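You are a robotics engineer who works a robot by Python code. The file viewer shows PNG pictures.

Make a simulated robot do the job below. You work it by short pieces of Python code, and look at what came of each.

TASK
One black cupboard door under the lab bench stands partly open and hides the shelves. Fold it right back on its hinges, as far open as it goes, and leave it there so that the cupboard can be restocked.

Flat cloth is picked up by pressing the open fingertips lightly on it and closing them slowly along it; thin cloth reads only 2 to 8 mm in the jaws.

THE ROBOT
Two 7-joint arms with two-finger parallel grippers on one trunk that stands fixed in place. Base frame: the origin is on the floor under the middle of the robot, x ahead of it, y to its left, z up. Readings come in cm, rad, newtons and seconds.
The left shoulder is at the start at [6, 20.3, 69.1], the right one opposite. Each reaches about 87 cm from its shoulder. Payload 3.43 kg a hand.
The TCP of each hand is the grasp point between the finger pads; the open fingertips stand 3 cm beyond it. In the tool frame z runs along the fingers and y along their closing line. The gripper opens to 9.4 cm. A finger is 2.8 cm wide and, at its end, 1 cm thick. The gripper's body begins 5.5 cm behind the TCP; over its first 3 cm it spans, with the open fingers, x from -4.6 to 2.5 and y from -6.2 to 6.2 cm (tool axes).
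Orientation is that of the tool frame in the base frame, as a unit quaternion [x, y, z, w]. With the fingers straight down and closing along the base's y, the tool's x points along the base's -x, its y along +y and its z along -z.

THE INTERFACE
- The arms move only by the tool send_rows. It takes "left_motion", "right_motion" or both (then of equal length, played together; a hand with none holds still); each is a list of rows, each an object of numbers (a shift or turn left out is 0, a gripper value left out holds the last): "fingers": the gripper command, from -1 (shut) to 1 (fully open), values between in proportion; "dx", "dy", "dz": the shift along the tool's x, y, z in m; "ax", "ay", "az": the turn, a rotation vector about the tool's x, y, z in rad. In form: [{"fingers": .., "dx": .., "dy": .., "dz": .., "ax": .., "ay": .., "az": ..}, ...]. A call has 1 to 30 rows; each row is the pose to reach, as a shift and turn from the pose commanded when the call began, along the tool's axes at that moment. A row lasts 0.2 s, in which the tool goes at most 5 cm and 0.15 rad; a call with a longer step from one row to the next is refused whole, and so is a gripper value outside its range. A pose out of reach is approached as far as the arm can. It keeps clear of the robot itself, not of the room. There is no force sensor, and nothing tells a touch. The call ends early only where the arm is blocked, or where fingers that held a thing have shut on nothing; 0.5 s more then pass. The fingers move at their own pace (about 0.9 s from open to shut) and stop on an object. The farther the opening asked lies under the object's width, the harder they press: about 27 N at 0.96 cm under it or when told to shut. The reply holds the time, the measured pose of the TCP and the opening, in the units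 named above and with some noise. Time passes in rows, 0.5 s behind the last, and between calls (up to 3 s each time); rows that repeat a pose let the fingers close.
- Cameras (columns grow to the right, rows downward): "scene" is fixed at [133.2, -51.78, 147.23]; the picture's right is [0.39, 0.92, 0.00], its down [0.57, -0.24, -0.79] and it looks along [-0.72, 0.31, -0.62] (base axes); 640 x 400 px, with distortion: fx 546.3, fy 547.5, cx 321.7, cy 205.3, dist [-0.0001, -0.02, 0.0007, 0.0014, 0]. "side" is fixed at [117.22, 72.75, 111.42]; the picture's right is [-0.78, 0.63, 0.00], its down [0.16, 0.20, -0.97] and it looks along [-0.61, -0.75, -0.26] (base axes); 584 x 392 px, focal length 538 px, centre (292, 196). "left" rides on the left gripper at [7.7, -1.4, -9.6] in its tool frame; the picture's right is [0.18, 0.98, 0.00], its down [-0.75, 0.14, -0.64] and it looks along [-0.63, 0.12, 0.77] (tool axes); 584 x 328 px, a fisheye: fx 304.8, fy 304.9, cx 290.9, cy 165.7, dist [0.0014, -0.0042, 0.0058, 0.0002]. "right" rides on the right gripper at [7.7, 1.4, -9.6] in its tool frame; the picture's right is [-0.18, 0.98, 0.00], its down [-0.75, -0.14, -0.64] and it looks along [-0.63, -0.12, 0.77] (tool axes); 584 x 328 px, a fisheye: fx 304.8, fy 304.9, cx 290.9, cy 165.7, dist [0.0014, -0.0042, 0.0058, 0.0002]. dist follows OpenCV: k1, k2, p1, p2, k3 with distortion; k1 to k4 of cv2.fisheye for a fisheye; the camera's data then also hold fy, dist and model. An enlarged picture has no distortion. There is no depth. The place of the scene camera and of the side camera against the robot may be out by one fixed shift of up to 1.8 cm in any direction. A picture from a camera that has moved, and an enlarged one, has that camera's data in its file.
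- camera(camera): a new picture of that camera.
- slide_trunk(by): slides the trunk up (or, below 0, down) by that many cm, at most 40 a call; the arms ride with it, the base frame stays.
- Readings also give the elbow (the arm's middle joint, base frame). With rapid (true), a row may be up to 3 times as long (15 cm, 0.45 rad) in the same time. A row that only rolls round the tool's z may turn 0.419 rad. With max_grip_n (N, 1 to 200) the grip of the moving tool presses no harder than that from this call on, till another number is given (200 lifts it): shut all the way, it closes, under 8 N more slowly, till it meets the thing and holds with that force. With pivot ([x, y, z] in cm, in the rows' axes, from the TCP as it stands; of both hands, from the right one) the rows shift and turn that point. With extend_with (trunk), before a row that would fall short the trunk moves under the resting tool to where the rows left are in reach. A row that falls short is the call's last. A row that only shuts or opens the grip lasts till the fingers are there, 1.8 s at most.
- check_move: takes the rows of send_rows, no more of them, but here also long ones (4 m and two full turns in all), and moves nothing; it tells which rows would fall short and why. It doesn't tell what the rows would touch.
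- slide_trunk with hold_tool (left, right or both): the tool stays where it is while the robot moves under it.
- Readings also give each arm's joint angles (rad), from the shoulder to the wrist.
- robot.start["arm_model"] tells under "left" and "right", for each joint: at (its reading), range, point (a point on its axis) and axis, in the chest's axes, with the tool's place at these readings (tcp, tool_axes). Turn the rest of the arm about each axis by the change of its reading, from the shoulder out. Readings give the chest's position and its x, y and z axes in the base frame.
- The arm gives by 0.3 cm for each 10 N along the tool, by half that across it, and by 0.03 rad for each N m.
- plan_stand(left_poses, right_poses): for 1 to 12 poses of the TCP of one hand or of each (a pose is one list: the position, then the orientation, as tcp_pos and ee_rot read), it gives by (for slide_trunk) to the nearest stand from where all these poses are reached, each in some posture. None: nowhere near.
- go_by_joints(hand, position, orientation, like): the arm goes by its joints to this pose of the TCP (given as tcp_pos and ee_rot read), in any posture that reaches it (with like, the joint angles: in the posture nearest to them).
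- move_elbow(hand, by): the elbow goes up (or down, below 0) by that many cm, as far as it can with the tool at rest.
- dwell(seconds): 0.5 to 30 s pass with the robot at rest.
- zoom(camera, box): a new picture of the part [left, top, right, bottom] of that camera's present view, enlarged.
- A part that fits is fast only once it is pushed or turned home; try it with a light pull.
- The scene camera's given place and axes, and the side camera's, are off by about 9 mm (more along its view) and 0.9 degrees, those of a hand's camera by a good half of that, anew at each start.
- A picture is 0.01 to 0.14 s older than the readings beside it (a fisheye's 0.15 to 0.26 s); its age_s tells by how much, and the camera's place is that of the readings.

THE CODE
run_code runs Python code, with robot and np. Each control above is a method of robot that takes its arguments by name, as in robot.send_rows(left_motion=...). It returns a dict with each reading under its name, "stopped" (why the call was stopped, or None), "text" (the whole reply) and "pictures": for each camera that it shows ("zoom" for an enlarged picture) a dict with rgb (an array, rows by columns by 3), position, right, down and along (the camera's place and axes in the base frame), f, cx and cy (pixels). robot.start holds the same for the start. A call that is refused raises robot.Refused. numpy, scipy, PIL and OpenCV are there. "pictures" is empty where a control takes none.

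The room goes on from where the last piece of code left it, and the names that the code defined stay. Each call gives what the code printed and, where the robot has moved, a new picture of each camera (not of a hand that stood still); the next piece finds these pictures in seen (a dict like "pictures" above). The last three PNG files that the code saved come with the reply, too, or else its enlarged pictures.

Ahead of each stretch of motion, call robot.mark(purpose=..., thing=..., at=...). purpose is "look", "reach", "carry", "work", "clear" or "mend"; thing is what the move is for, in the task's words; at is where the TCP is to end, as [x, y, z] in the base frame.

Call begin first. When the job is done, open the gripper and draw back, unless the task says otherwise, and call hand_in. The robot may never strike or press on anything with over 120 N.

Request:
begin()

```text
The code runs in /workdir/runs/start0.
time_s: 0.0
left_tcp_pos: [30.7, 5.4, 94.66]
left_ee_rot: [0.0, 1.0, 0.0, -0.001]
left_grip_width: 9.39
left_joint angles: [-0.808, 0.101, 0.079, 1.442, -0.237, 1.866, 0.85]
left_elbow: [10.76, 26.79, 102.87]
right_tcp_pos: [31.57, -21.64, 97.98]
right_ee_rot: [0.001, 1.0, -0.001, -0.001]
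right_grip_width: 9.41
right_joint angles: [0.583, -0.175, 0.925, 1.375, -0.209, 1.979, 0.255]
right_elbow: [4.53, -27.98, 102.69]
trunk travel left (down, up): [-24.6, 0.4]
chest position: [0.05, -0.08, 68.98]
chest axes: [[1.0, -0.0002, -0.0013], [0.0002, 1.0, 0.0003], [0.0013, -0.0003, 1.0]]
at 0 s; pictures: scene, right, left, side
```

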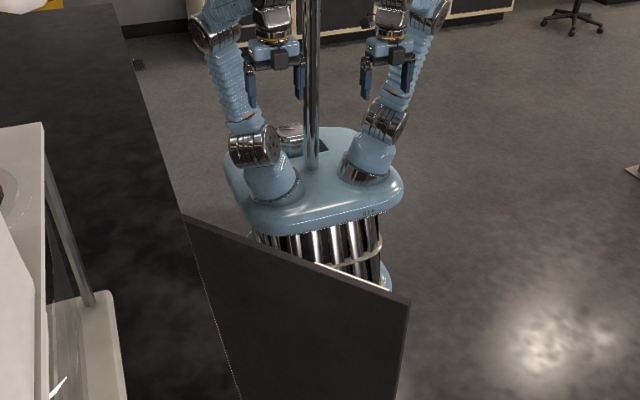

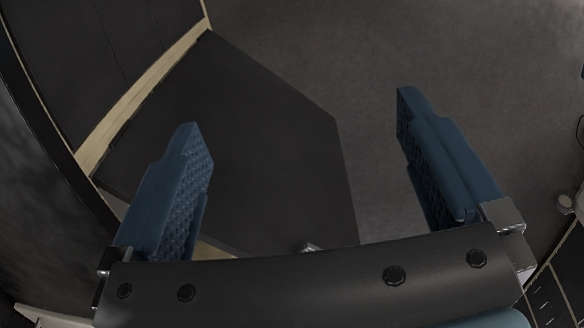

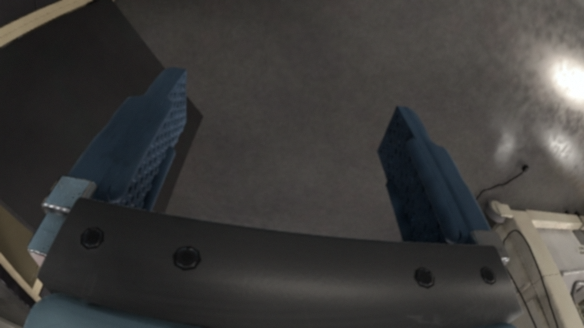

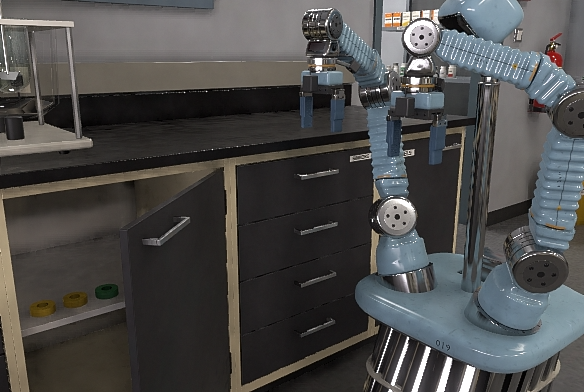

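```python
import json
s=robot.start
print(s.keys())
print(json.dumps(s['arm_model'],default=lambda o: np.array(o).tolist()))
for k,p in s['pictures'].items():
    print(k,{a:(np.round(b,4).tolist() if not isinstance(b,str) else b) for a,b in p.items() if a!='rgb'})
from PIL import Image
for k in ['scene','side','right']:
    im=Image.fromarray(s['pictures'][k]['rgb'])
    a=np.array(im).astype(float)/255
    a=(a**0.6*255).astype(np.uint8)
    Image.fromarray(a).resize((im.width*2,im.height*2),Image.LANCZOS).save(k+'_big.png')
```

```text
dict_keys(['stopped', 'text', 'time_s', 'left_tcp_pos', 'left_ee_rot', 'left_grip_width', 'left_joint angles', 'left_elbow', 'right_tcp_pos', 'right_ee_rot', 'right_grip_width', 'right_joint angles', 'right_elbow', 'trunk travel left (down, up)', 'chest position', 'chest axes', 'pictures', 'arm_model'])
{"left": {"at": [-0.80809, 0.10158, 0.07906, 1.44234, -0.23667, 1.86611, 0.84928], "range": [[-2.25147, 2.25147], [-1.46608, 2.05949], [-2.56563, 2.56563], [0.03491, 2.56563], [-2.86234, 2.86234], [-2.00713, 2.00713], [-3.00197, 3.00197]], "point": [[5.93, 14.75, -15.1], [5.91, 20.3, 0.11], [6.62, 23.11, 9.99], [10.57, 26.89, 33.67], [16.92, 20.95, 40.02], [30.53, 5.47, 46.32], [30.54, 5.47, 39.32]], "axis": [[-0.0012, 0.3432, 0.9393], [0.7233, 0.6489, -0.2362], [-0.0689, -0.2726, -0.9597], [0.7754, 0.5907, -0.2234], [-0.6314, 0.7183, -0.2922], [0.7509, 0.6604, 0.0008], [-0.0014, 0.0004, 1.0]], "slides": [false, false, false, false, false, false, false], "tcp": [30.56, 5.47, 25.82], "tool_axes": [[-1.0, 0.0001, -0.0014], [0.0001, 1.0, -0.0004], [0.0014, -0.0004, -1.0]]}, "right": {"at": [0.58207, -0.17436, 0.92433, 1.37514, -0.20874, 1.97885, 0.25395], "range": [[-2.25147, 2.25147], [-1.46608, 2.05949], [-2.56563, 2.56563], [0.03491, 2.56563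], [-2.86234, 2.86234], [-2.00713, 2.00713], [-3.00197, 3.00197]], "point": [[5.93, -14.71, -15.09], [5.91, -20.26, 0.12], [4.41, -22.81, 9.98], [4.31, -27.73, 33.78], [12.13, -26.48, 41.09], [31.25, -21.51, 49.67], [31.26, -21.51, 42.67]], "axis": [[0.0012, 0.3426, -0.9395], [0.5494, 0.7848, 0.2869], [-0.1461, -0.2478, 0.9577], [-0.3257, 0.9262, 0.19], [0.8879, 0.2306, 0.398], [-0.2514, 0.9679, -0.0001], [0.0013, 0.0002, -1.0]], "slides": [false, false, false, false, false, false, false], "tcp": [31.28, -21.5, 29.17], "tool_axes": [[-1.0, -0.0001, -0.0013], [-0.0001, 1.0, 0.0002], [0.0013, 0.0002, -1.0]]}}
scene {'position': [133.2, -51.78, 147.23], 'right': [0.3889, 0.9213, 0.0], 'down': [0.5698, -0.2406, -0.7858], 'along': [-0.7239, 0.3056, -0.6185], 'f': 546.3, 'cx': 321.7, 'cy': 205.3, 'fy': 547.5, 'dist': [-0.0001, -0.02, 0.0007, 0.0014, 0.0], 'model': 'radial', 'age_s': 0.12}
right {'position': [23.78, -20.03, 107.47], 'right': [0.185, 0.9828, 0.0008], 'down': [0.7544, -0.1425, 0.6409], 'along': [0.6299, -0.1179, -0.7677], 'f': 304.8, 'cx': 290.9, 'cy': 165.7, 'fy': 304.9, 'dist': [0.0014, -0.0042, 0.0058, 0.0002], 'model': 'fisheye', 'age_s': 0.207}
left {'position': [23.3, 3.85, 104.31], 'right': [-0.1839, 0.983, -0.0005], 'down': [0.7535, 0.1413, 0.6422], 'along': [0.6313, 0.1177, -0.7666], 'f': 304.8, 'cx': 290.9, 'cy': 165.7, 'fy': 304.9, 'dist': [0.0014, -0.0042, 0.0058, 0.0002], 'model': 'fisheye', 'age_s': 0.231}
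side {'position': [117.22, 72.75, 111.42], 'right': [-0.7768, 0.6298, 0.0], 'down': [0.1632, 0.2013, -0.9658], 'along': [-0.6083, -0.7502, -0.2592], 'f': 538.5, 'cx': 292.0, 'cy': 196.0, 'age_s': 0.119}
at 0 s; pictures: scene_big.png, side_big.png, right_big.png
```

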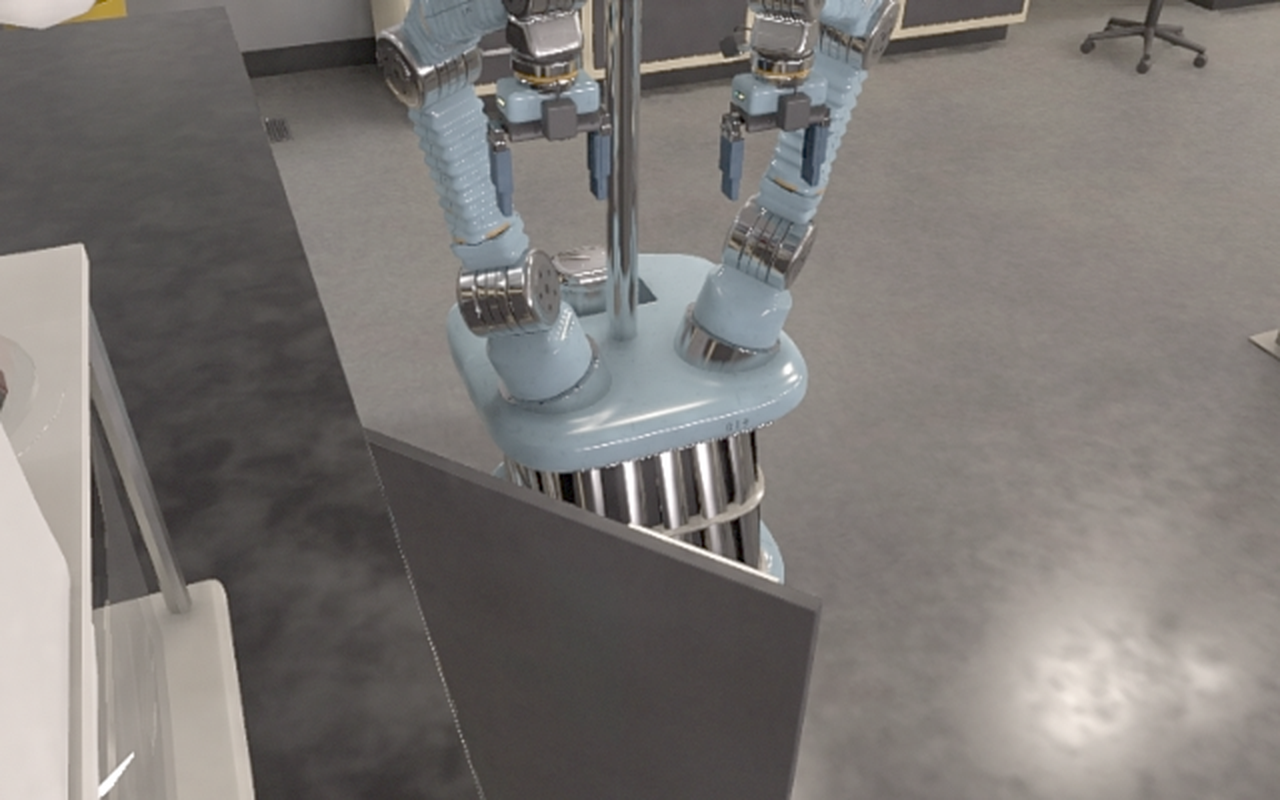

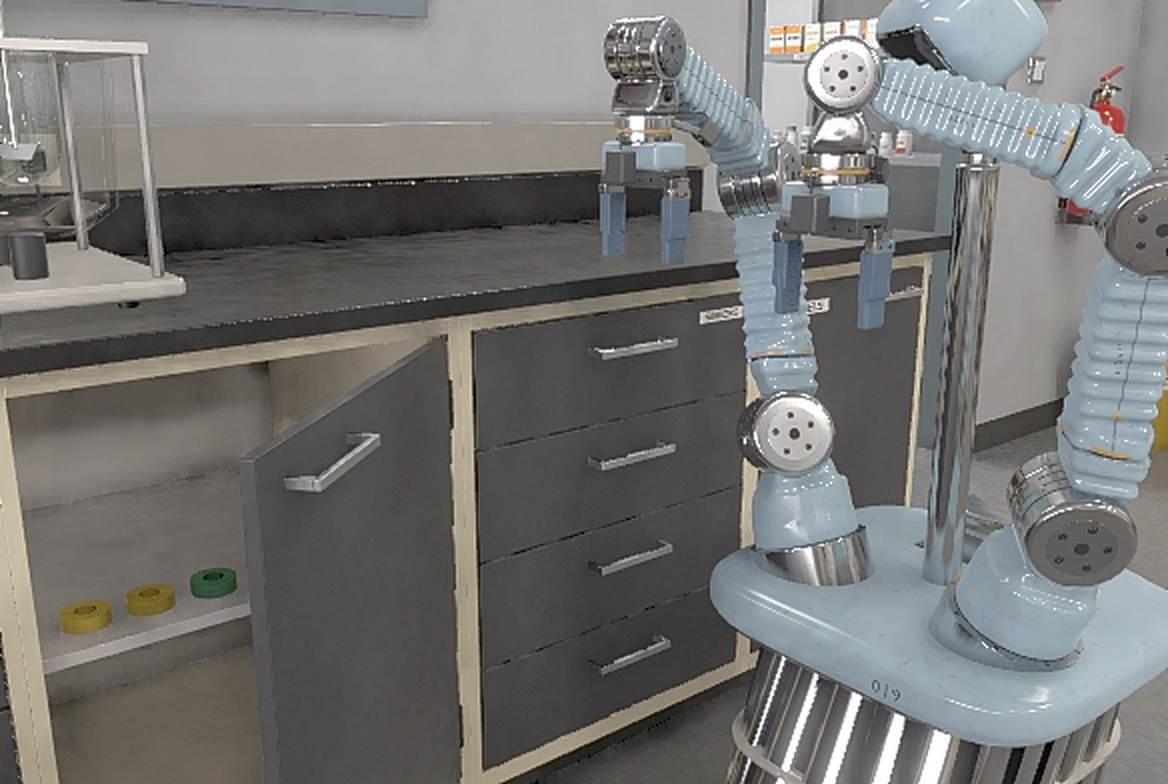

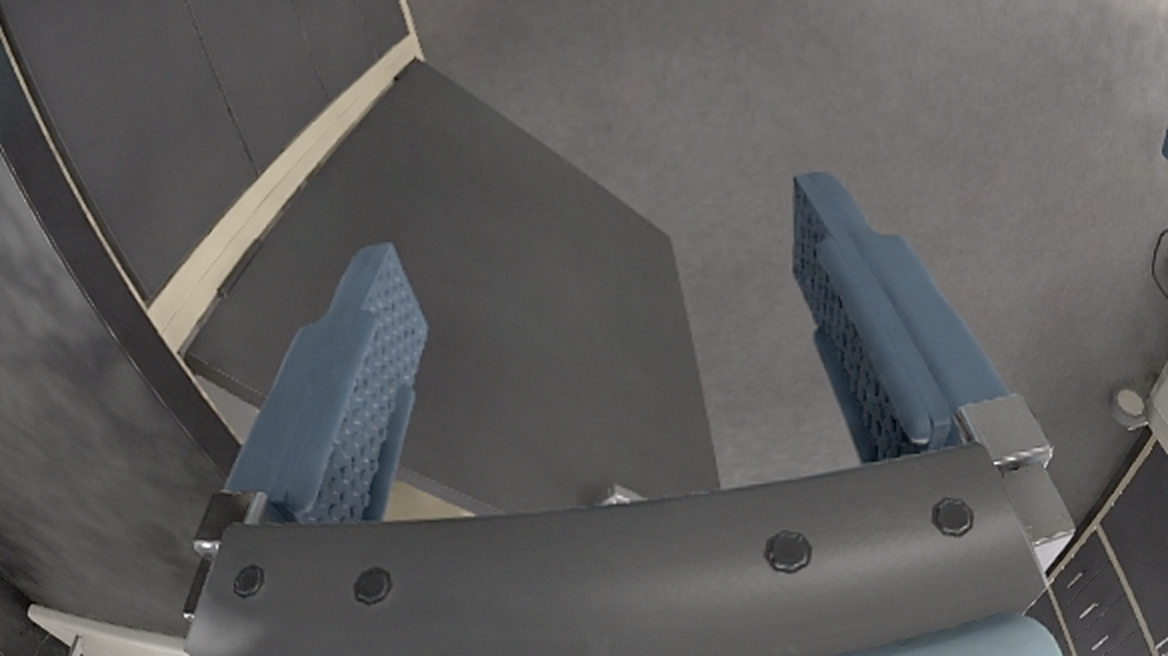

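```python
Z={}
def zm(name,cam,box,g=0.6):
    r=robot.zoom(camera=cam,box=box)
    p=r['pictures']['zoom']; Z[name]=p
    a=(p['rgb'].astype(float)/255)**g*255
    Image.fromarray(a.astype(np.uint8)).save(name+'.png')
    print(name,p['rgb'].shape,{a:(np.round(b,4).tolist() if not isinstance(b,str) else b) for a,b in p.items() if a!='rgb'})
zm('s1','side',[110,155,250,265])
zm('c1','scene',[300,240,430,330])
zm('c2','scene',[160,190,280,270])
```

```text
s1 (392, 584, 3) {'position': [117.22, 72.75, 111.42], 'right': [-0.7768, 0.6298, 0.0], 'down': [0.1632, 0.2013, -0.9658], 'along': [-0.6083, -0.7502, -0.2592], 'f': 1919.0, 'cx': 691.1, 'cy': 146.1, 'age_s': 0.119}
c1 (397, 640, 3) {'position': [133.2, -51.78, 147.23], 'right': [0.3889, 0.9213, 0.0], 'down': [0.5698, -0.2406, -0.7858], 'along': [-0.7239, 0.3056, -0.6185], 'f': 2413.8, 'cx': 128.9, 'cy': -153.0, 'age_s': 0.12}
c2 (397, 640, 3) {'position': [133.2, -51.78, 147.23], 'right': [0.3889, 0.9213, 0.0], 'down': [0.5698, -0.2406, -0.7858], 'along': [-0.7239, 0.3056, -0.6185], 'f': 2713.7, 'cx': 825.7, 'cy': 76.1, 'age_s': 0.12}
at 0 s; pictures: s1.png, c1.png, c2.png
```

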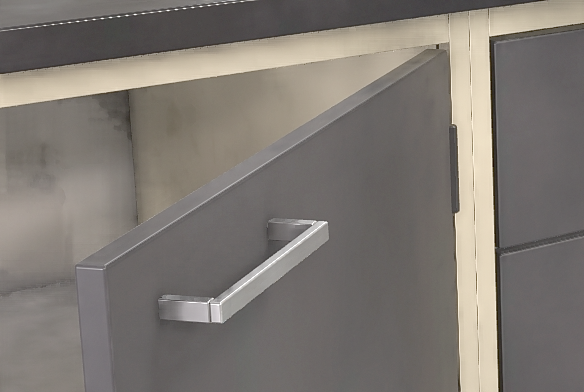

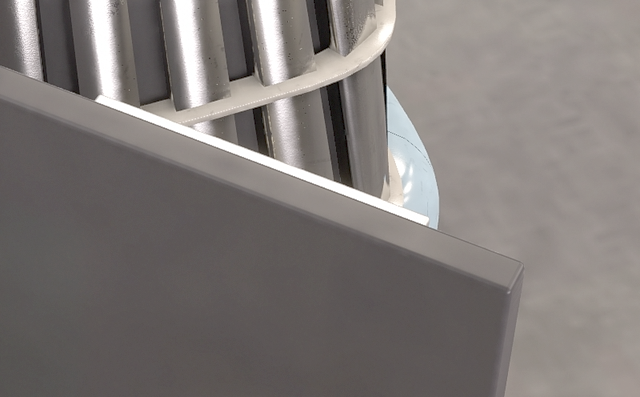

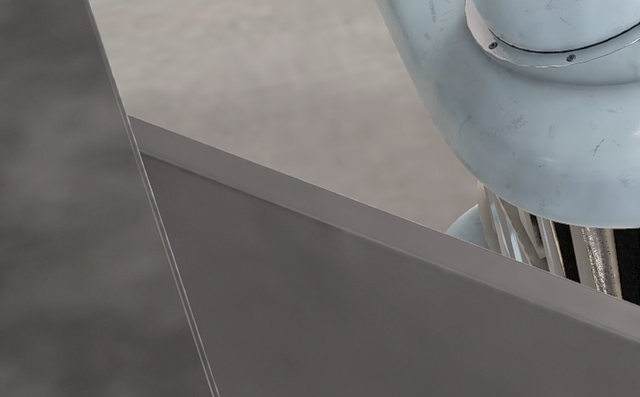

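```python
import cv2
from scipy.spatial.transform import Rotation as R
P0=s['pictures']
def ray(p,u,v):
    fy=p.get('fy',p['f'])
    K=np.array([[p['f'],0,p['cx']],[0,fy,p['cy']],[0,0,1.]])
    pt=np.array([[[u,v]]],float)
    m=p.get('model')
    if m=='fisheye': x,y=cv2.fisheye.undistortPoints(pt,K,np.array(p['dist'],float))[0,0]
    elif m=='radial': x,y=cv2.undistortPoints(pt,K,np.array(p['dist'],float))[0,0]
    else: x,y=(u-p['cx'])/p['f'],(v-p['cy'])/fy
    d=np.array(p['right'])*x+np.array(p['down'])*y+np.array(p['along'])
    return np.array(p['position'],float),d/np.linalg.norm(d)
def proj(p,X):
    X=np.atleast_2d(np.array(X,float))-np.array(p['position'])
    c=np.stack([X@np.array(p[k]) for k in('right','down','along')],1)
    fy=p.get('fy',p['f'])
    K=np.array([[p['f'],0,p['cx']],[0,fy,p['cy']],[0,0,1.]])
    m=p.get('model')
    if m=='fisheye':
        r=np.hypot(c[:,0],c[:,1]); th=np.arctan2(r,c[:,2]); k=p['dist']
        td=th*(1+k[0]*th**2+k[1]*th**4+k[2]*th**6+k[3]*th**8)
        return np.stack([p['cx']+p['f']*td*c[:,0]/r,p['cy']+fy*td*c[:,1]/r],1)
    d=np.array(p['dist'],float) if m=='radial' else np.zeros(5)
    return cv2.projectPoints(c,np.zeros(3),np.zeros(3),K,d)[0][:,0]
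def tri(*rs):
    A=np.zeros((3,3));b=np.zeros(3)
    for o,d in rs:
        M=np.eye(3)-np.outer(d,d);A+=M;b+=M@o
    X=np.linalg.solve(A,b)
    return X.round(2),[round(float(np.linalg.norm(np.cross(X-o,d))),2) for o,d in rs]
def atz(r,z):
    o,d=r; return (o+d*(z-o[2])/d[2]).round(2)
print('free outer top',tri(ray(Z['s1'],105,266),ray(Z['c1'],524,262)))
print('free inner top',tri(ray(Z['s1'],76,265),ray(Z['c1'],509,292)))
print('handle near end',tri(ray(Z['s1'],222,303),ray(Z['c1'],430,217)))
print('handle far end',tri(ray(Z['s1'],328,222),ray(Z['c1'],99,95)))
print('hinge top',tri(ray(Z['s1'],447,51),ray(P0['right'],93,178)))
for z in (78,79,80,81,82,83):
    print(z,atz(ray(Z['c2'],130,116),z),atz(ray(Z['c2'],639,305),z),atz(ray(Z['c1'],524,262),z),atz(ray(Z['s1'],447,51),z),atz(ray(P0['right'],93,178),z))
print('free bottom',tri(ray(P0['right'],335,118.5),ray(P0['left'],202,116)))
for h in('left','right'):
    t=np.array(s[h+'_tcp_pos'])
    pts=[t+[0,sg*5.2,-3] for sg in(-1,1)]
    print(h,proj(P0['scene'],pts).round(1),proj(P0['side'],pts).round(1))
zm('s2','side',[290,70,460,180])
zm('c3','scene',[235,20,425,125])
zm('s3','side',[190,270,330,392])
```

```text
free outer top (array([ 83.38, -15.17,  81.01]), [0.33, 0.33])
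free inner top (array([ 84.38, -16.37,  80.96]), [0.34, 0.34])
handle near end (array([ 77.28, -15.45,  77.58]), [0.39, 0.39])
handle far end (array([ 65.96, -24.79,  77.53]), [0.32, 0.32])
hinge top (array([ 41.91, -50.23,  81.09]), [0.66, 0.66])
78 [ 43.62 -44.54  78.  ] [ 62.17 -29.34  78.  ] [ 81.55 -13.65  78.  ] [ 35.37 -60.13  78.  ] [ 44.74 -54.8   78.  ]
79 [ 44.92 -44.65  79.  ] [ 63.2  -29.67  79.  ] [ 82.29 -14.2   79.  ] [ 37.82 -56.15  79.  ] [ 44.03 -53.62  79.  ]
80 [ 46.21 -44.75  80.  ] [ 64.22 -29.99  80.  ] [ 83.04 -14.75  80.  ] [ 40.27 -52.18  80.  ] [ 43.32 -52.44  80.  ]
81 [ 47.51 -44.86  81.  ] [ 65.25 -30.32  81.  ] [ 83.78 -15.3   81.  ] [ 42.72 -48.2   81.  ] [ 42.61 -51.26  81.  ]
82 [ 48.8  -44.96  82.  ] [ 66.27 -30.64  82.  ] [ 84.53 -15.86  82.  ] [ 45.17 -44.23  82.  ] [ 41.9  -50.08  82.  ]
83 [ 50.09 -45.06  83.  ] [ 67.3  -30.96  83.  ] [ 85.28 -16.41  83.  ] [ 47.62 -40.25  83.  ] [ 41.19 -48.9   83.  ]
free bottom (array([ 76.1 , -15.28,  22.39]), [0.37, 0.37])
left [[357.   85.5]
 [397.1  77.7]] [[395.3 149.7]
 [436.8 157.1]]
right [[242.2  95.2]
 [289.1  86.4]] [[307.7 121.4]
 [337.3 125.9]]
s2 (392, 584, 3) {'position': [117.22, 72.75, 111.42], 'right': [-0.7768, 0.6298, 0.0], 'down': [0.1632, 0.2013, -0.9658], 'along': [-0.6083, -0.7502, -0.2592], 'f': 1849.9, 'cx': 6.9, 'cy': 439.9, 'age_s': 0.119}
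c3 (397, 640, 3) {'position': [133.2, -51.78, 147.23], 'right': [0.3889, 0.9213, 0.0], 'down': [0.5698, -0.2406, -0.7858], 'along': [-0.7239, 0.3056, -0.6185], 'f': 1839.0, 'cx': 292.4, 'cy': 644.9, 'age_s': 0.12}
s3 (392, 584, 3) {'position': [117.22, 72.75, 111.42], 'right': [-0.7768, 0.6298, 0.0], 'down': [0.1632, 0.2013, -0.9658], 'along': [-0.6083, -0.7502, -0.2592], 'f': 1730.3, 'cx': 394.8, 'cy': -237.8, 'age_s': 0.119}
at 0 s; pictures: s2.png, c3.png, s3.png
```

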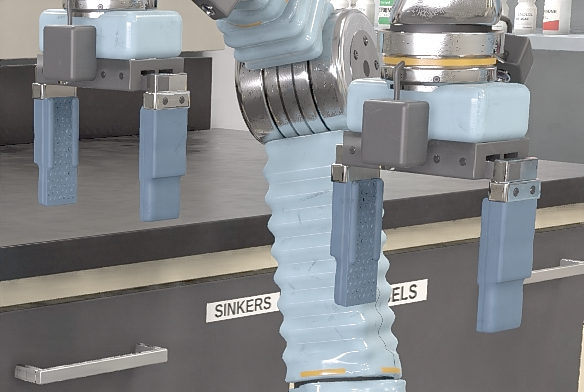

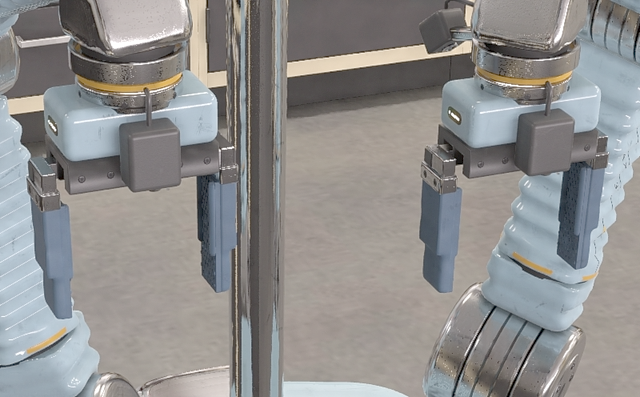

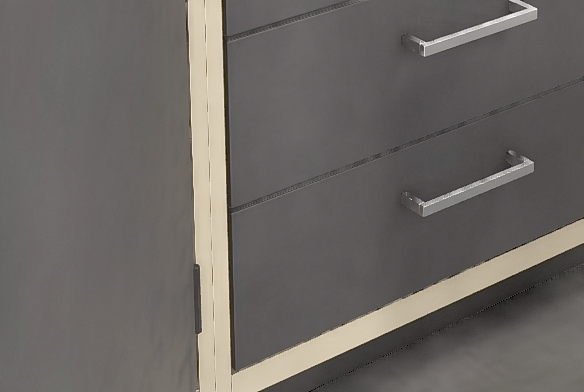

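```python
zm('r1','right',[50,110,190,210],0.55)
zm('r2','right',[140,0,280,90],0.55)
zm('r3','right',[180,100,400,270],0.55)
```

```text
r1 (584, 584, 3) {'position': [23.78, -20.03, 107.47], 'right': [0.185, 0.9828, 0.0008], 'down': [0.7544, -0.1425, 0.6409], 'along': [0.6299, -0.1179, -0.7677], 'f': 857.7, 'cx': 878.5, 'cy': 313.1, 'age_s': 0.207}
r2 (584, 584, 3) {'position': [23.78, -20.03, 107.47], 'right': [0.185, 0.9828, 0.0008], 'down': [0.7544, -0.1425, 0.6409], 'along': [0.6299, -0.1179, -0.7677], 'f': 1021.2, 'cx': 621.2, 'cy': 762.4, 'age_s': 0.207}
r3 (584, 584, 3) {'position': [23.78, -20.03, 107.47], 'right': [0.185, 0.9828, 0.0008], 'down': [0.7544, -0.1425, 0.6409], 'along': [0.6299, -0.1179, -0.7677], 'f': 741.9, 'cx': 294.5, 'cy': 238.3, 'age_s': 0.207}
at 0 s; pictures: r1.png, r2.png, r3.png
```

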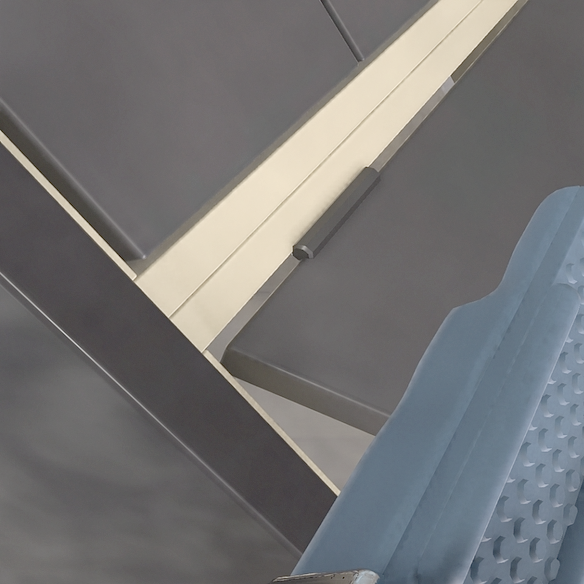

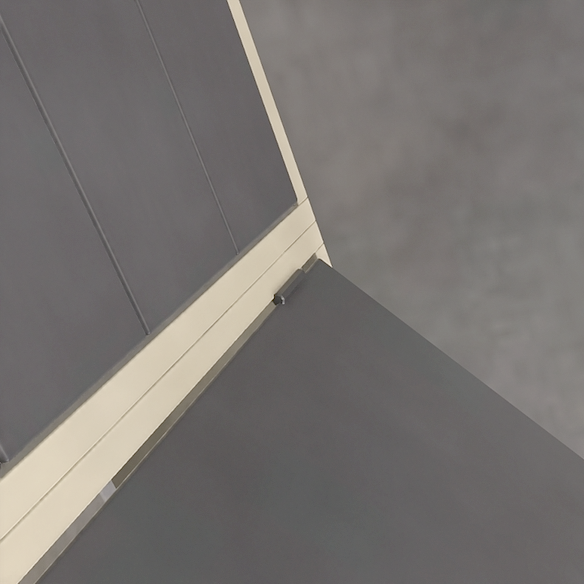

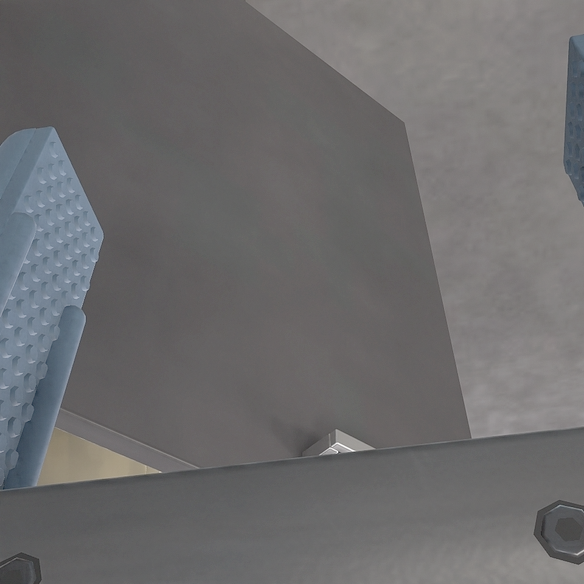

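```python
zm('l1','left',[0,0,300,220],0.55)
zm('s4','side',[340,170,584,330],0.8)
zm('s5','side',[280,0,460,90],0.8)
```

```text
l1 (584, 584, 3) {'position': [23.3, 3.85, 104.31], 'right': [-0.1839, 0.983, -0.0005], 'down': [0.7535, 0.1413, 0.6422], 'along': [0.6313, 0.1177, -0.7666], 'f': 342.2, 'cx': 572.5, 'cy': 409.2, 'age_s': 0.231}
s4 (392, 584, 3) {'position': [117.22, 72.75, 111.42], 'right': [-0.7768, 0.6298, 0.0], 'down': [0.1632, 0.2013, -0.9658], 'along': [-0.6083, -0.7502, -0.2592], 'f': 1288.9, 'cx': -114.9, 'cy': 66.8, 'age_s': 0.119}
s5 (392, 584, 3) {'position': [117.22, 72.75, 111.42], 'right': [-0.7768, 0.6298, 0.0], 'down': [0.1632, 0.2013, -0.9658], 'along': [-0.6083, -0.7502, -0.2592], 'f': 1747.2, 'cx': 38.9, 'cy': 635.9, 'age_s': 0.119}
at 0 s; pictures: l1.png, s4.png, s5.png
```

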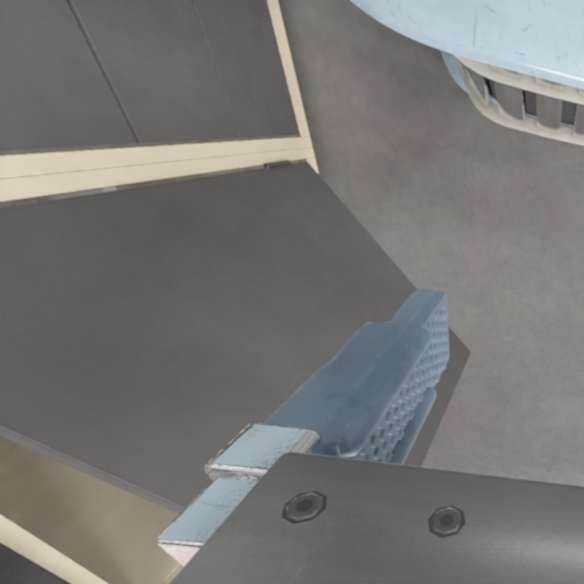

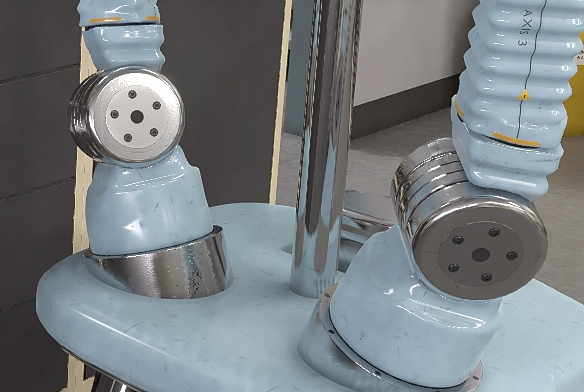

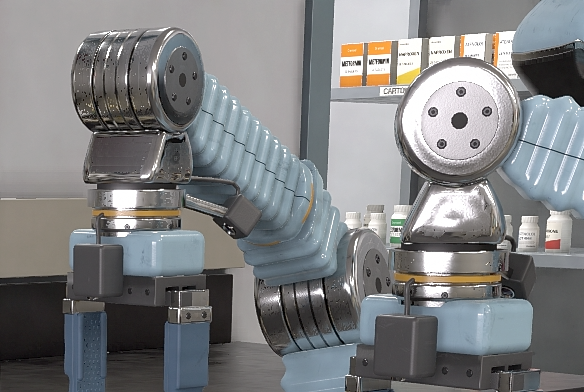

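```python
from scipy.optimize import least_squares
cams=['scene','side','right','left']
camof={'s':'side','c':'scene','r':'right','l':'left'}
names=['hx','hy','th','W','t','zt','zb','n0','r0','b1','b2','b3','b4','ha','hb','hn','hz','ds','dw']
x0=dict(hx=42,hy=-50,th=40,W=54,t=1.8,zt=81,zb=15,n0=-0.2,r0=0.2,b1=75,b2=69,b3=26,b4=20,ha=35,hb=49,hn=3.3,hz=78,ds=6,dw=5)
def corr(p,dp,dr):
    q=dict(p); Rm=R.from_rotvec(np.radians(dr))
    q['position']=np.array(p['position'])+dp
    for k in('right','down','along'): q[k]=Rm.apply(p[k])
    return q
def unpack(x):
    m=dict(zip(names,x)); c=x[len(names):]
    sh=c[24:27]
    C={k:(c[6*i:6*i+3]+(sh if i<2 else 0),c[6*i+3:6*i+6]) for i,k in enumerate(cams)}
    return m,C,c
def DP(m,r,n,z,th=None):
    a=np.radians(m['th'] if th is None else th)
    return np.array([m['hx']+r*np.cos(a)-n*np.sin(a),m['hy']+r*np.sin(a)+n*np.cos(a),z])
AM=s['arm_model']; CH=np.array(s['chest position']); CA=np.array(s['chest axes'])
def jp(h,j,d): return CH+(np.array(AM[h]['point'][j])+d*np.array(AM[h]['axis'][j]))@CA
def res(x,verbose=False):
    m,C,c=unpack(x); out=[]
    cam=lambda n:corr(Z[n],*C[camof[n[0]]])
    def pt(n,X,uv,sg=1.5):
        e=(proj(cam(n),X)[0]-uv); out.extend(e/sg)
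        if verbose: print(n,uv,e.round(1))
    def ln(n,A,B,uv,sg=1.5):
        a,b=proj(cam(n),[A,B]); d=(b-a)/np.linalg.norm(b-a); w=np.array(uv)-a; e=d[0]*w[1]-d[1]*w[0]; out.append(e/sg)
        if verbose: print(n,uv,'line',round(e,1))
    n0=m['n0']
    FOT=DP(m,m['W'],n0,m['zt']);FIT=DP(m,m['W'],n0-m['t'],m['zt']);HOT=DP(m,m['r0'],n0,m['zt'])
    FOB=DP(m,m['W'],n0,m['zb']);HOB=DP(m,m['r0'],n0,m['zb'])
    B=[DP(m,0,0,m['b%d'%i]) for i in(1,2,3,4)]
    HA=DP(m,m['ha'],m['hn'],m['hz']);HB=DP(m,m['hb'],m['hn'],m['hz'])
    pt('s1',FOT,(105,266));pt('s1',FIT,(76,265));pt('s1',HOT,(447,51),2);pt('s1',B[0],(453.5,125));pt('s1',B[1],(456,212))
    pt('s3',B[2],(196,265));pt('s3',B[3],(199,333));pt('s1',HB,(222,303));pt('s1',HA,(328,222))
    pt('c1',FOT,(524,262));pt('c1',FIT,(509,292));pt('c1',HB,(430,217));pt('c1',HA,(99,95))
    ln('c2',HOT,FOT,(130,116));ln('c2',HOT,FOT,(639,305));ln('c1',FOT,FOB,(504,396))
    pt('r1',HOT,(231,346),2);pt('r1',B[0],(301,253));pt('r1',B[1],(373,172),2);ln('r1',HOT,FOT,(390,415))
    pt('r2',B[2],(279,300));pt('r2',HOB,(318,259));pt('r3',FOB,(405,123),1);ln('r3',FOT,FOB,(470,437),1)
    ln('r3',HOT,FOT,(62,408));ln('r3',HOT,FOT,(200,467));pt('r3',HA,(336,443),3)
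    pt('l1',HOB,(306,161),1);pt('l1',FOB,(470,351),1);pt('l1',B[2],(265,167),1);ln('l1',HOT,FOT,(0,426));ln('l1',HOT,FOT,(183,506))
    tr=np.array(s['right_tcp_pos']);tl=np.array(s['left_tcp_pos'])
    F=[tr+[0,-5.2,-3],tr+[0,5.2,-3],tl+[0,-5.2,-3],tl+[0,5.2,-3]]
    for X,a,b in zip(F,[(58,204),(160,218),(356,303),(499,328)],[(59,312),(215,286),(438,286),(573,262)]):
        pt('s2',X,a,3);pt('c3',X,b,3)
    pt('s4',jp('right',1,m['ds']),(137.5,116.5),2);pt('s4',jp('left',1,m['ds']),(480.5,255),2)
    pt('s5',jp('right',5,m['dw']),(183,79),3);pt('s5',jp('left',5,m['dw']),(459,120.5),3)
    for i in range(4):
        k=0.55 if i<2 else 0.3
        out.extend(c[6*i:6*i+6]/k)
    out.extend(c[24:27]/0.8)
    out+= [(m['n0']+0.2)/0.3,(m['r0']-0.2)/0.3]
    return np.array(out)
sol=least_squares(res,np.r_[[x0[k] for k in names],np.zeros(27)],loss='soft_l1')
m,C,c=unpack(sol.x); res(sol.x,True)
sd=np.sqrt(np.diag(np.linalg.inv(sol.jac.T@sol.jac)))
print({k:(round(v,2),round(e,2)) for (k,v),e in zip(m.items(),sd)}); print(C)
```

```text
s1 (105, 266) [1.2 0.5]
s1 (76, 265) [-0.2 -0.5]
s1 (447, 51) [-0.1 -0.6]
s1 (453.5, 125) [-0.5 -0.7]
s1 (456, 212) [-0.2  0. ]
s3 (196, 265) [0.7 0.3]
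s3 (199, 333) [-0.1  0. ]
s1 (222, 303) [-0.5  0. ]
s1 (328, 222) [ 0.2 -0.2]
c1 (524, 262) [0.5 0.2]
c1 (509, 292) [-0.6 -0.5]
c1 (430, 217) [-0.3  0.5]
c1 (99, 95) [ 0.6 -0.6]
c2 (130, 116) line 0.2
c2 (639, 305) line -1.3
c1 (504, 396) line 0.4
r1 (231, 346) [-0.8 -0.5]
r1 (301, 253) [ 0.8 -0. ]
r1 (373, 172) [-0. -0.]
r1 (390, 415) line 0.3
r2 (279, 300) [-0.7 -0.1]
r2 (318, 259) [ 0.9 -0. ]
r3 (405, 123) [-0.9  0.1]
r3 (470, 437) line -0.4
r3 (62, 408) line -0.4
r3 (200, 467) line -1.1
r3 (336, 443) [-0.6 -1.5]
l1 (306, 161) [-0.   0.7]
l1 (470, 351) [0.3 0.8]
l1 (265, 167) [-0.2 -0.4]
l1 (0, 426) line 0.7
l1 (183, 506) line -0.0
s2 (58, 204) [-2.2  1.2]
c3 (59, 312) [-0.8  0.1]
s2 (160, 218) [-2.8  2.8]
c3 (215, 286) [-0.8 -0.8]
s2 (356, 303) [0.3 0.6]
c3 (438, 286) [ 1.  -1.2]
s2 (499, 328) [-0.2  1.5]
c3 (573, 262) [-0.4 -1.2]
s4 (137.5, 116.5) [-0.2 -0.4]
s4 (480.5, 255) [ 0.8 -0.3]
s5 (183, 79) [-0.2  0.4]
s5 (459, 120.5) [ 1.9 -0.9]
{'hx': (np.float64(40.82), np.float64(0.22)), 'hy': (np.float64(-49.96), np.float64(0.25)), 'th': (np.float64(39.82), np.float64(0.27)), 'W': (np.float64(53.8), np.float64(0.29)), 't': (np.float64(1.63), np.float64(0.08)), 'zt': (np.float64(82.2), np.float64(0.13)), 'zb': (np.float64(13.71), np.float64(0.48)), 'n0': (np.float64(-0.22), np.float64(0.12)), 'r0': (np.float64(0.22), np.float64(0.08)), 'b1': (np.float64(76.37), np.float64(0.17)), 'b2': (np.float64(69.35), np.float64(0.2)), 'b3': (np.float64(26.58), np.float64(0.35)), 'b4': (np.float64(19.51), np.float64(0.38)), 'ha': (np.float64(33.96), np.float64(0.26)), 'hb': (np.float64(48.83), np.float64(0.28)), 'hn': (np.float64(3.39), np.float64(0.14)), 'hz': (np.float64(78.83), np.float64(0.13)), 'ds': (np.float64(5.98), np.float64(0.41)), 'dw': (np.float64(3.59), np.float64(0.28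))}
{'scene': (array([ 0.75120391, -0.84136084,  0.65487501]), array([0.73087097, 0.94553598, 0.91927531])), 'side': (array([-0.50253956, -0.02473305,  0.43625359]), array([-0.33219822,  0.29630527,  0.01391437])), 'right': (array([-0.1265592 , -0.11014962,  0.01737266]), array([-0.21564505, -0.08398188, -0.52513749])), 'left': (array([ 0.10995127,  0.13121816, -0.25191259]), array([ 0.52158125, -0.47971765,  0.19713008]))}
at 0 s; pictures: none, as the robot has not moved
```

```python
cam=lambda n:corr(Z[n],*C[camof[n[0]]])
CP={k:corr(P0[k],*C[k]) for k in cams}
# bench top front edge
for z in (88,89,90):
    print('bench',z,atz(ray(cam('c2'),88,0),z),atz(ray(cam('c2'),216,396),z),atz(ray(cam('s1'),0,32),z),atz(ray(cam('r1'),0,277),z),atz(ray(cam('r1'),300,553),z),atz(ray(CP['scene'],112,4),z))
# chest outline
for z in (48,50,52):
    print('chest',z,[atz(ray(cam('l1'),*uv),z)[:2].tolist() for uv in[(352,0),(390,28),(440,50),(510,70),(583,85)]],atz(ray(cam('s4'),37,305),z))
print('base',[atz(ray(cam('l1'),*uv),z).tolist() for uv in[(443,60),(462,88)] for z in(10,15,20)])
H=np.array([m['hx'],m['hy']])
for th in(90,100,105,110,115,120,125):
    print(th,DP(m,m['W'],0,0,th)[:2].round(1),DP(m,40,0,0,th)[:2].round(1))
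R0=R.from_quat([0,1,0,0])
NM=m['n0']-0.88
def gp(th,r=26,z=81.7,tilt=0):
    rot=R.from_euler('z',th,degrees=True)*R0*R.from_euler('y',-tilt,degrees=True)
    return DP(m,r,NM,z,th),rot
def row(cur,tgt,f=None):
    p0,r0=cur;p,r=tgt
    d=r0.inv().apply(p-p0)/100;a=(r0.inv()*r).as_rotvec()
    o=dict(dx=d[0],dy=d[1],dz=d[2],ax=a[0],ay=a[1],az=a[2])
    if f is not None:o['fingers']=f
    return {k:float(v) for k,v in o.items()}
cur=(np.array(s['right_tcp_pos']),R.from_quat(s['right_ee_rot']))
for r_,tl in((24,0),(28,15),(29,20)):
    print(r_,tl,gp(40,r_,tilt=tl)[0].round(1),gp(40,r_,tilt=tl)[1].apply([0,0,1]).round(2))
    rows=[row(cur,gp(39.8,r_,89,tl))]+[row(cur,gp(t,r_,81.7,tl)) for t in(39.8,50,60,70,80,90,100,110,120)]
    print(robot.check_move(right_motion=rows)['text'])
```

```text
bench 88 [ 45.8  -46.88  88.  ] [ 69.01 -46.86  88.  ] [ 75.09 -48.86  88.  ] [ 33.5  -47.87  88.  ] [ 47.29 -47.78  88.  ] [-76.51 -47.63  88.  ]
bench 89 [ 47.27 -46.98  89.  ] [ 70.09 -46.95  89.  ] [ 76.83 -43.77  89.  ] [ 33.   -46.45  89.  ] [ 46.08 -46.36  89.  ] [-72.99 -47.71  89.  ]
bench 90 [ 48.74 -47.07  90.  ] [ 71.18 -47.05  90.  ] [ 78.58 -38.67  90.  ] [ 32.49 -45.03  90.  ] [ 44.87 -44.94  90.  ] [-69.48 -47.79  90.  ]
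chest 48 [[18.46, -20.42], [19.81, -16.77], [20.5, -11.48], [20.63, -3.57], [20.28, 5.05]] [ 17.07 -22.42  48.  ]
chest 50 [[18.64, -19.55], [19.93, -16.03], [20.61, -10.92], [20.73, -3.3], [20.39, 5.01]] [ 20.2  -19.44  50.  ]
chest 52 [[18.82, -18.68], [20.06, -15.29], [20.71, -10.37], [20.83, -3.03], [20.5, 4.97]] [ 23.32 -16.46  52.  ]
base [[19.8, -21.47, 10.0], [19.99, -20.11, 15.0], [20.18, -18.76, 20.0], [23.14, -17.95, 10.0], [23.15, -16.78, 15.0], [23.17, -15.61, 20.0]]
90 [40.8  3.8] [ 40.8 -10. ]
100 [31.5  3. ] [ 33.9 -10.6]
105 [26.9  2. ] [ 30.5 -11.3]
110 [22.4  0.6] [ 27.1 -12.4]
115 [18.1 -1.2] [ 23.9 -13.7]
120 [13.9 -3.4] [ 20.8 -15.3]
125 [10.  -5.9] [ 17.9 -17.2]
24 0 [ 59.9 -35.4  81.7] [ 0.  0. -1.]
right hand would fall short: row 1, 2 (row 1: joint 6 at its end (1 is at the shoulder); short by 5.3 cm and 0.122 rad; another posture of the arm reaches the last pose; with extend_with the robot looks for a place from which the rows are in reach)
28 15 [ 63.  -32.8  81.7] [ 0.2   0.17 -0.97]
right hand would fall short: row 1 (row 1: joint 6 at its end (1 is at the shoulder); short by 2.5 cm and 0.052 rad; another posture of the arm reaches the last pose; with extend_with the robot looks for a place from which the rows are in reach)
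29 20 [ 63.7 -32.2  81.7] [ 0.26  0.22 -0.94]
right hand would fall short: row 1 (row 1: the arm is stretched; short by 1.7 cm and 0.035 rad; another posture of the arm reaches the last pose; with extend_with the robot looks for a place from which the rows are in reach)
at 0 s; pictures: scene, side
```

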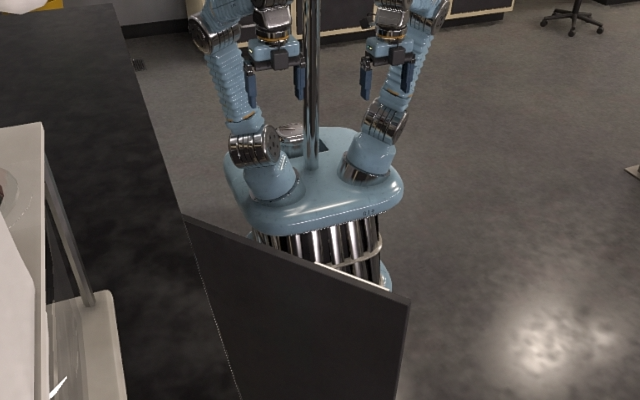

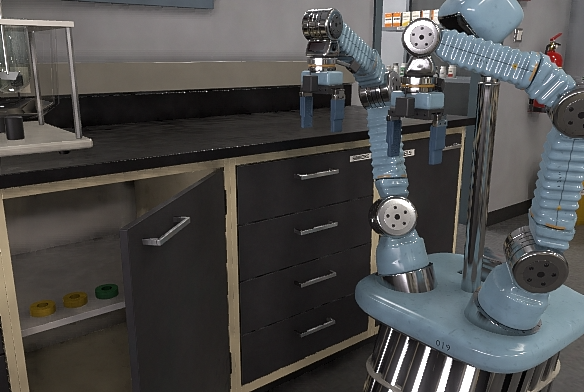

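```python
from scipy.spatial.transform import Slerp
RG,ZG,TL=27,81.2,22
TH0=m['th']
pg,rg=gp(TH0,RG,ZG,TL)
zt=rg.apply([0,0,1])
def bez(P,t):
    P=[np.array(p,float) for p in P]
    while len(P)>1: P=[(1-t)*a+t*b for a,b in zip(P,P[1:])]
    return P[0]
ctrl=[cur[0],cur[0]+[14,-7,-3],pg-zt*11,pg-zt*7,pg]
sl=Slerp([0,1],R.concatenate([cur[1],rg]))
N=18
path=[]
for i in range(1,N+1):
    u=i/N; t=0.5-0.5*np.cos(np.pi*u)
    w=min(1,u/0.7); w=0.5-0.5*np.cos(np.pi*w)
    path.append((bez(ctrl,t),sl(w)))
def todoor(X,th):
    a=np.radians(th);d=X[:2]-H
    return np.array([d@[np.cos(a),np.sin(a)],d@[-np.sin(a),np.cos(a)],X[2]])
prev=cur
for p,r in path:
    print(p.round(1),round(np.linalg.norm(p-prev[0]),1),round((prev[1].inv()*r).magnitude(),3),'far tip',todoor(p+r.apply([1.4,-4.7,3]),TH0).round(1),'cam',(p+r.apply([7.7,1.4,-9.6])).round(1));prev=(p,r)
rows=[row(cur,q,1) for q in path]
print(robot.check_move(right_motion=rows+[row(cur,gp(t,RG,ZG,TL)) for t in(50,60,70,80,90,100,110)])['text'])
```

```text
[ 32.  -21.9  97.9] 0.5 0.012 far tip [ 7.2 24.5 94.9] cam [ 24.2 -20.5 107.5]
[ 33.3 -22.5  97.6] 1.4 0.036 far tip [ 7.9 23.1 94.6] cam [ 25.3 -21.5 107.1]
[ 35.3 -23.5  97.2] 2.3 0.058 far tip [ 9.  20.7 94. ] cam [ 27.1 -23.  106.4]
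[ 38.  -24.9  96.5] 3.1 0.076 far tip [10.5 17.7 93.3] cam [ 29.4 -25.  105.5]
[ 41.2 -26.6  95.7] 3.7 0.089 far tip [12.4 14.  92.4] cam [ 32.3 -27.5 104.3]
[ 44.7 -28.3  94.8] 4.1 0.097 far tip [14.4 10.1 91.4] cam [ 35.6 -30.2 102.9]
[ 48.3 -30.1  93.7] 4.1 0.099 far tip [16.5  6.3 90.3] cam [ 39.  -32.9 101.4]
[ 51.6 -31.7  92.5] 3.9 0.094 far tip [18.5  2.7 89.1] cam [ 42.2 -35.3  99.7]
[ 54.5 -33.   91.1] 3.4 0.084 far tip [20.4 -0.2 87.8] cam [ 45.1 -37.4  97.9]
[ 56.8 -33.9  89.7] 2.9 0.069 far tip [22.  -2.5 86.4] cam [ 47.5 -38.9  96.2]
[ 58.6 -34.4  88.3] 2.3 0.049 far tip [23.3 -4.1 84.9] cam [ 49.4 -39.9  94.5]
[ 59.8 -34.5  86.8] 1.9 0.027 far tip [24.3 -5.  83.5] cam [ 50.7 -40.3  92.8]
[ 60.7 -34.4  85.4] 1.7 0.004 far tip [25.1 -5.5 82.1] cam [ 51.6 -40.2  91.4]
[ 61.3 -34.2  84. ] 1.5 0.0 far tip [25.7 -5.7 80.7] cam [ 52.2 -40.   90. ]
[ 61.7 -33.9  82.9] 1.3 0.0 far tip [26.1 -5.8 79.6] cam [ 52.6 -39.7  88.9]
[ 62.  -33.7  82. ] 1.0 0.0 far tip [26.5 -5.8 78.7] cam [ 52.9 -39.5  88. ]
[ 62.2 -33.6  81.4] 0.6 0.0 far tip [26.7 -5.8 78.1] cam [ 53.1 -39.4  87.4]
[ 62.3 -33.5  81.2] 0.2 0.0 far tip [26.8 -5.8 77.9] cam [ 53.1 -39.3  87.2]
every row is in reach
at 0 s; pictures: scene, side
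```

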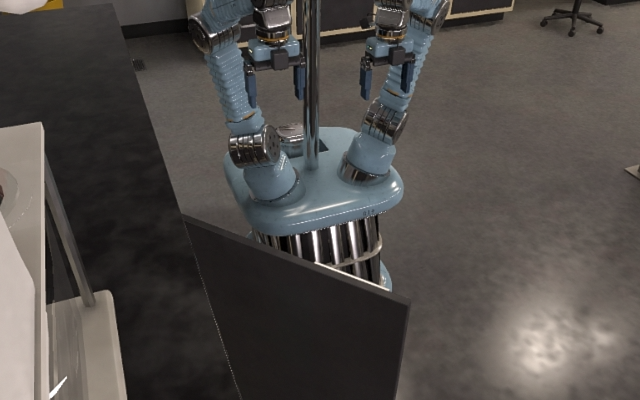

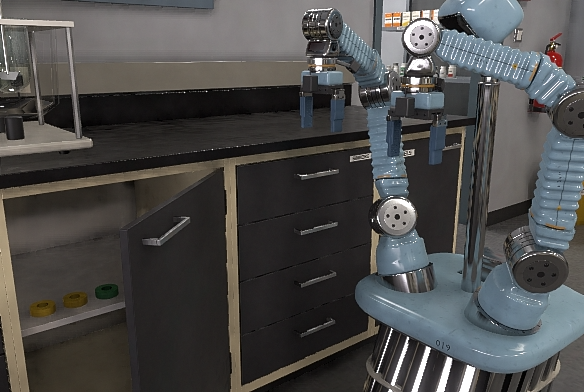

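```python
robot.mark(purpose='reach',thing='black cupboard door',at=pg.round(1).tolist())
r=robot.send_rows(right_motion=rows)
print(r['text']); cmd=(pg,rg)
def err(r,cmd):
    p=np.array(r['right_tcp_pos']);q=R.from_quat(r['right_ee_rot'])
    return cmd[1].inv().apply(p-cmd[0]).round(2),(cmd[1].inv()*q).as_rotvec().round(3),r['right_grip_width']
print(err(r,cmd))
from PIL import ImageDraw
def overlay(p,k,th,name,sc=2):
    q=corr(p,*C[k]) if k in('scene','side') else p
    im=Image.fromarray(((p['rgb']/255.)**0.6*255).astype(np.uint8)); im=im.resize((im.width*sc,im.height*sc),Image.LANCZOS); d=ImageDraw.Draw(im)
    pts=[DP(m,rr,n,m['zt'],th) for rr in np.linspace(0,m['W'],40) for n in(m['n0'],m['n0']-1.75)]+[DP(m,m['W'],m['n0'],z,th) for z in np.linspace(m['zb'],m['zt'],30)]
    for u,v in proj(q,pts): d.ellipse([(u+.5)*sc-1,(v+.5)*sc-1,(u+.5)*sc+1,(v+.5)*sc+1],fill='red')
    im.save(name)
overlay(robot.camera(camera='right')['pictures']['right'],'right',TH0,'o1.png')
```

```text
time_s: 4.7
left_tcp_pos: [30.7, 5.36, 94.64]
left_ee_rot: [0.0, 1.0, 0.001, -0.001]
left_grip_width: 9.39
left_joint angles: [-0.81, 0.099, 0.08, 1.445, -0.236, 1.866, 0.85]
left_elbow: [10.57, 26.81, 102.53]
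right_tcp_pos: [62.34, -33.21, 81.21]
right_ee_rot: [-0.336, 0.923, 0.067, 0.178]
right_grip_width: 9.41
right_joint angles: [0.557, 0.604, 0.887, 0.967, -0.593, 1.47, -0.607]
right_elbow: [25.82, -37.66, 91.35]
right joints allow a turn about the tool's z of: [3.84, -2.618]
trunk travel left (down, up): [-24.6, 0.4]
chest position: [0.06, -0.16, 68.94]
chest axes: [[1.0, 0.0, -0.0021], [0.0, 1.0, 0.0008], [0.0021, -0.0008, 1.0]]
(array([-0.24,  0.19,  0.09]), array([-0.005,  0.001, -0.002]), 9.41)
at 5 s; pictures: scene, right, side, o1.png
```

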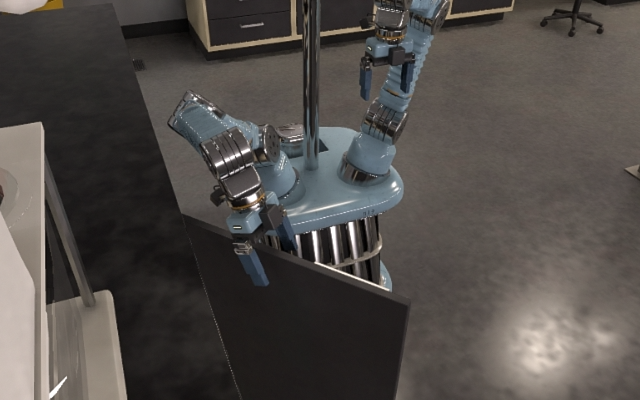

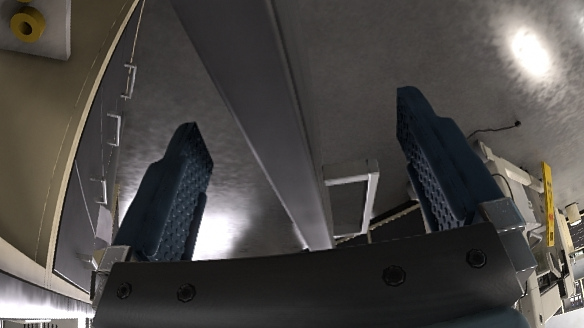

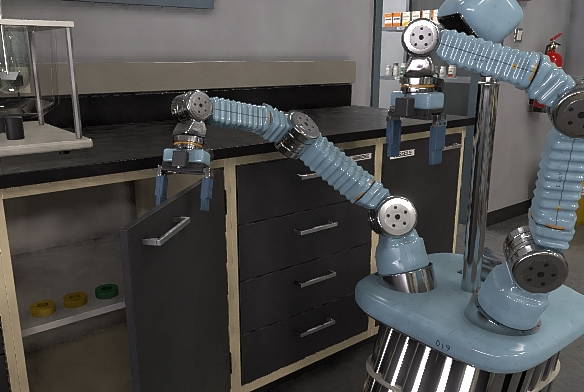

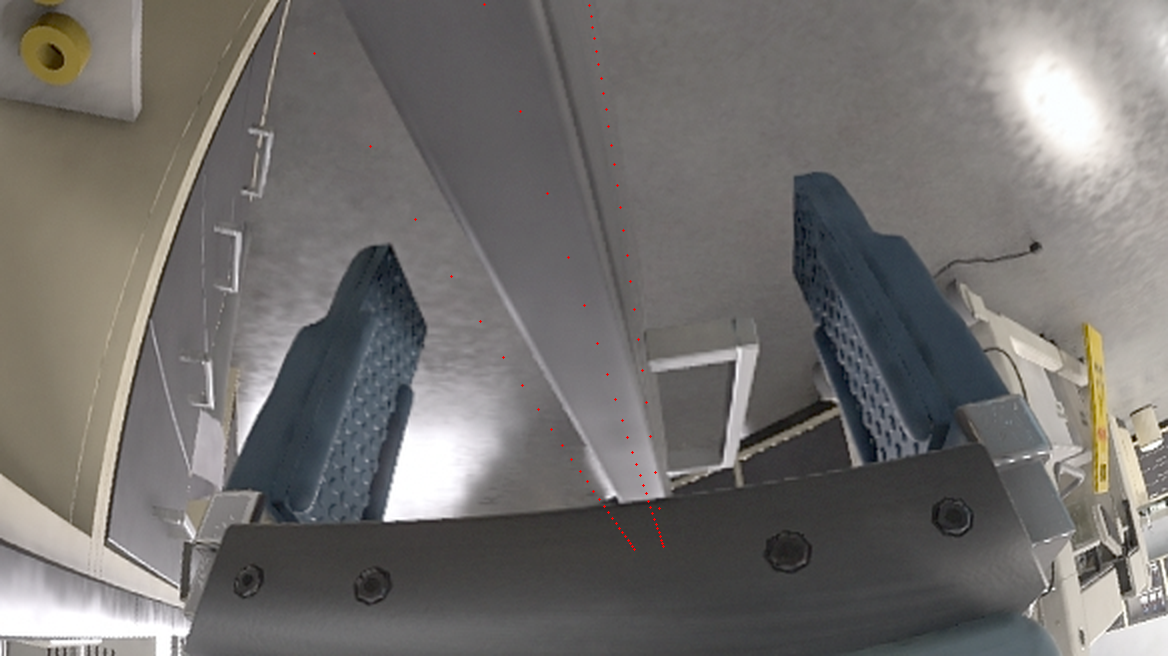

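```python
robot.mark(purpose='reach',thing='black cupboard door',at=pg.round(1).tolist())
r=robot.send_rows(right_motion=[dict(fingers=-1)],max_grip_n=20)
print(r['stopped'],err(r,cmd))
if r['stopped'] is None and 1.2<r['right_grip_width']<2.3:
    T1=80;N=14
    ths=[TH0+(T1-TH0)*(0.5-0.5*np.cos(np.pi*i/N)) for i in range(1,N+1)]
    tg=gp(T1,RG,ZG,TL)
    robot.mark(purpose='work',thing='black cupboard door',at=tg[0].round(1).tolist())
    r=robot.send_rows(right_motion=[row(cmd,gp(t,RG,ZG,TL)) for t in ths]); cmd=tg
    print(r['text']);print(r['stopped'],err(r,cmd))
    overlay(robot.camera(camera='scene')['pictures']['scene'],'scene',T1,'o1.png')
```

```text
None (array([-0.23,  0.22,  0.09]), array([-0.003, -0.004, -0.01 ]), 2.24)
time_s: 10.8
left_tcp_pos: [30.8, 5.3, 94.63]
left_ee_rot: [0.0, 1.0, 0.001, -0.001]
left_grip_width: 9.39
left_joint angles: [-0.808, 0.101, 0.079, 1.443, -0.236, 1.866, 0.85]
left_elbow: [10.57, 26.81, 102.53]
right_tcp_pos: [46.52, -23.35, 81.33]
right_ee_rot: [-0.634, 0.749, 0.125, 0.148]
right_grip_width: 2.26
right_joint angles: [1.052, 0.262, 1.297, 1.606, -0.237, 1.395, -1.155]
right_elbow: [13.9, -37.97, 97.6]
right joints allow a turn about the tool's z of: [4.363, -2.443]
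trunk travel left (down, up): [-24.6, 0.4]
chest position: [0.04, -0.2, 68.94]
chest axes: [[1.0, 0.0, -0.0018], [0.0, 1.0, 0.0014], [0.0018, -0.0014, 1.0]]
None (array([-0.23,  0.12, -0.05]), array([-0.003, -0.006, -0.008]), 2.26)
at 11 s; pictures: scene, right, side, o1.png
```

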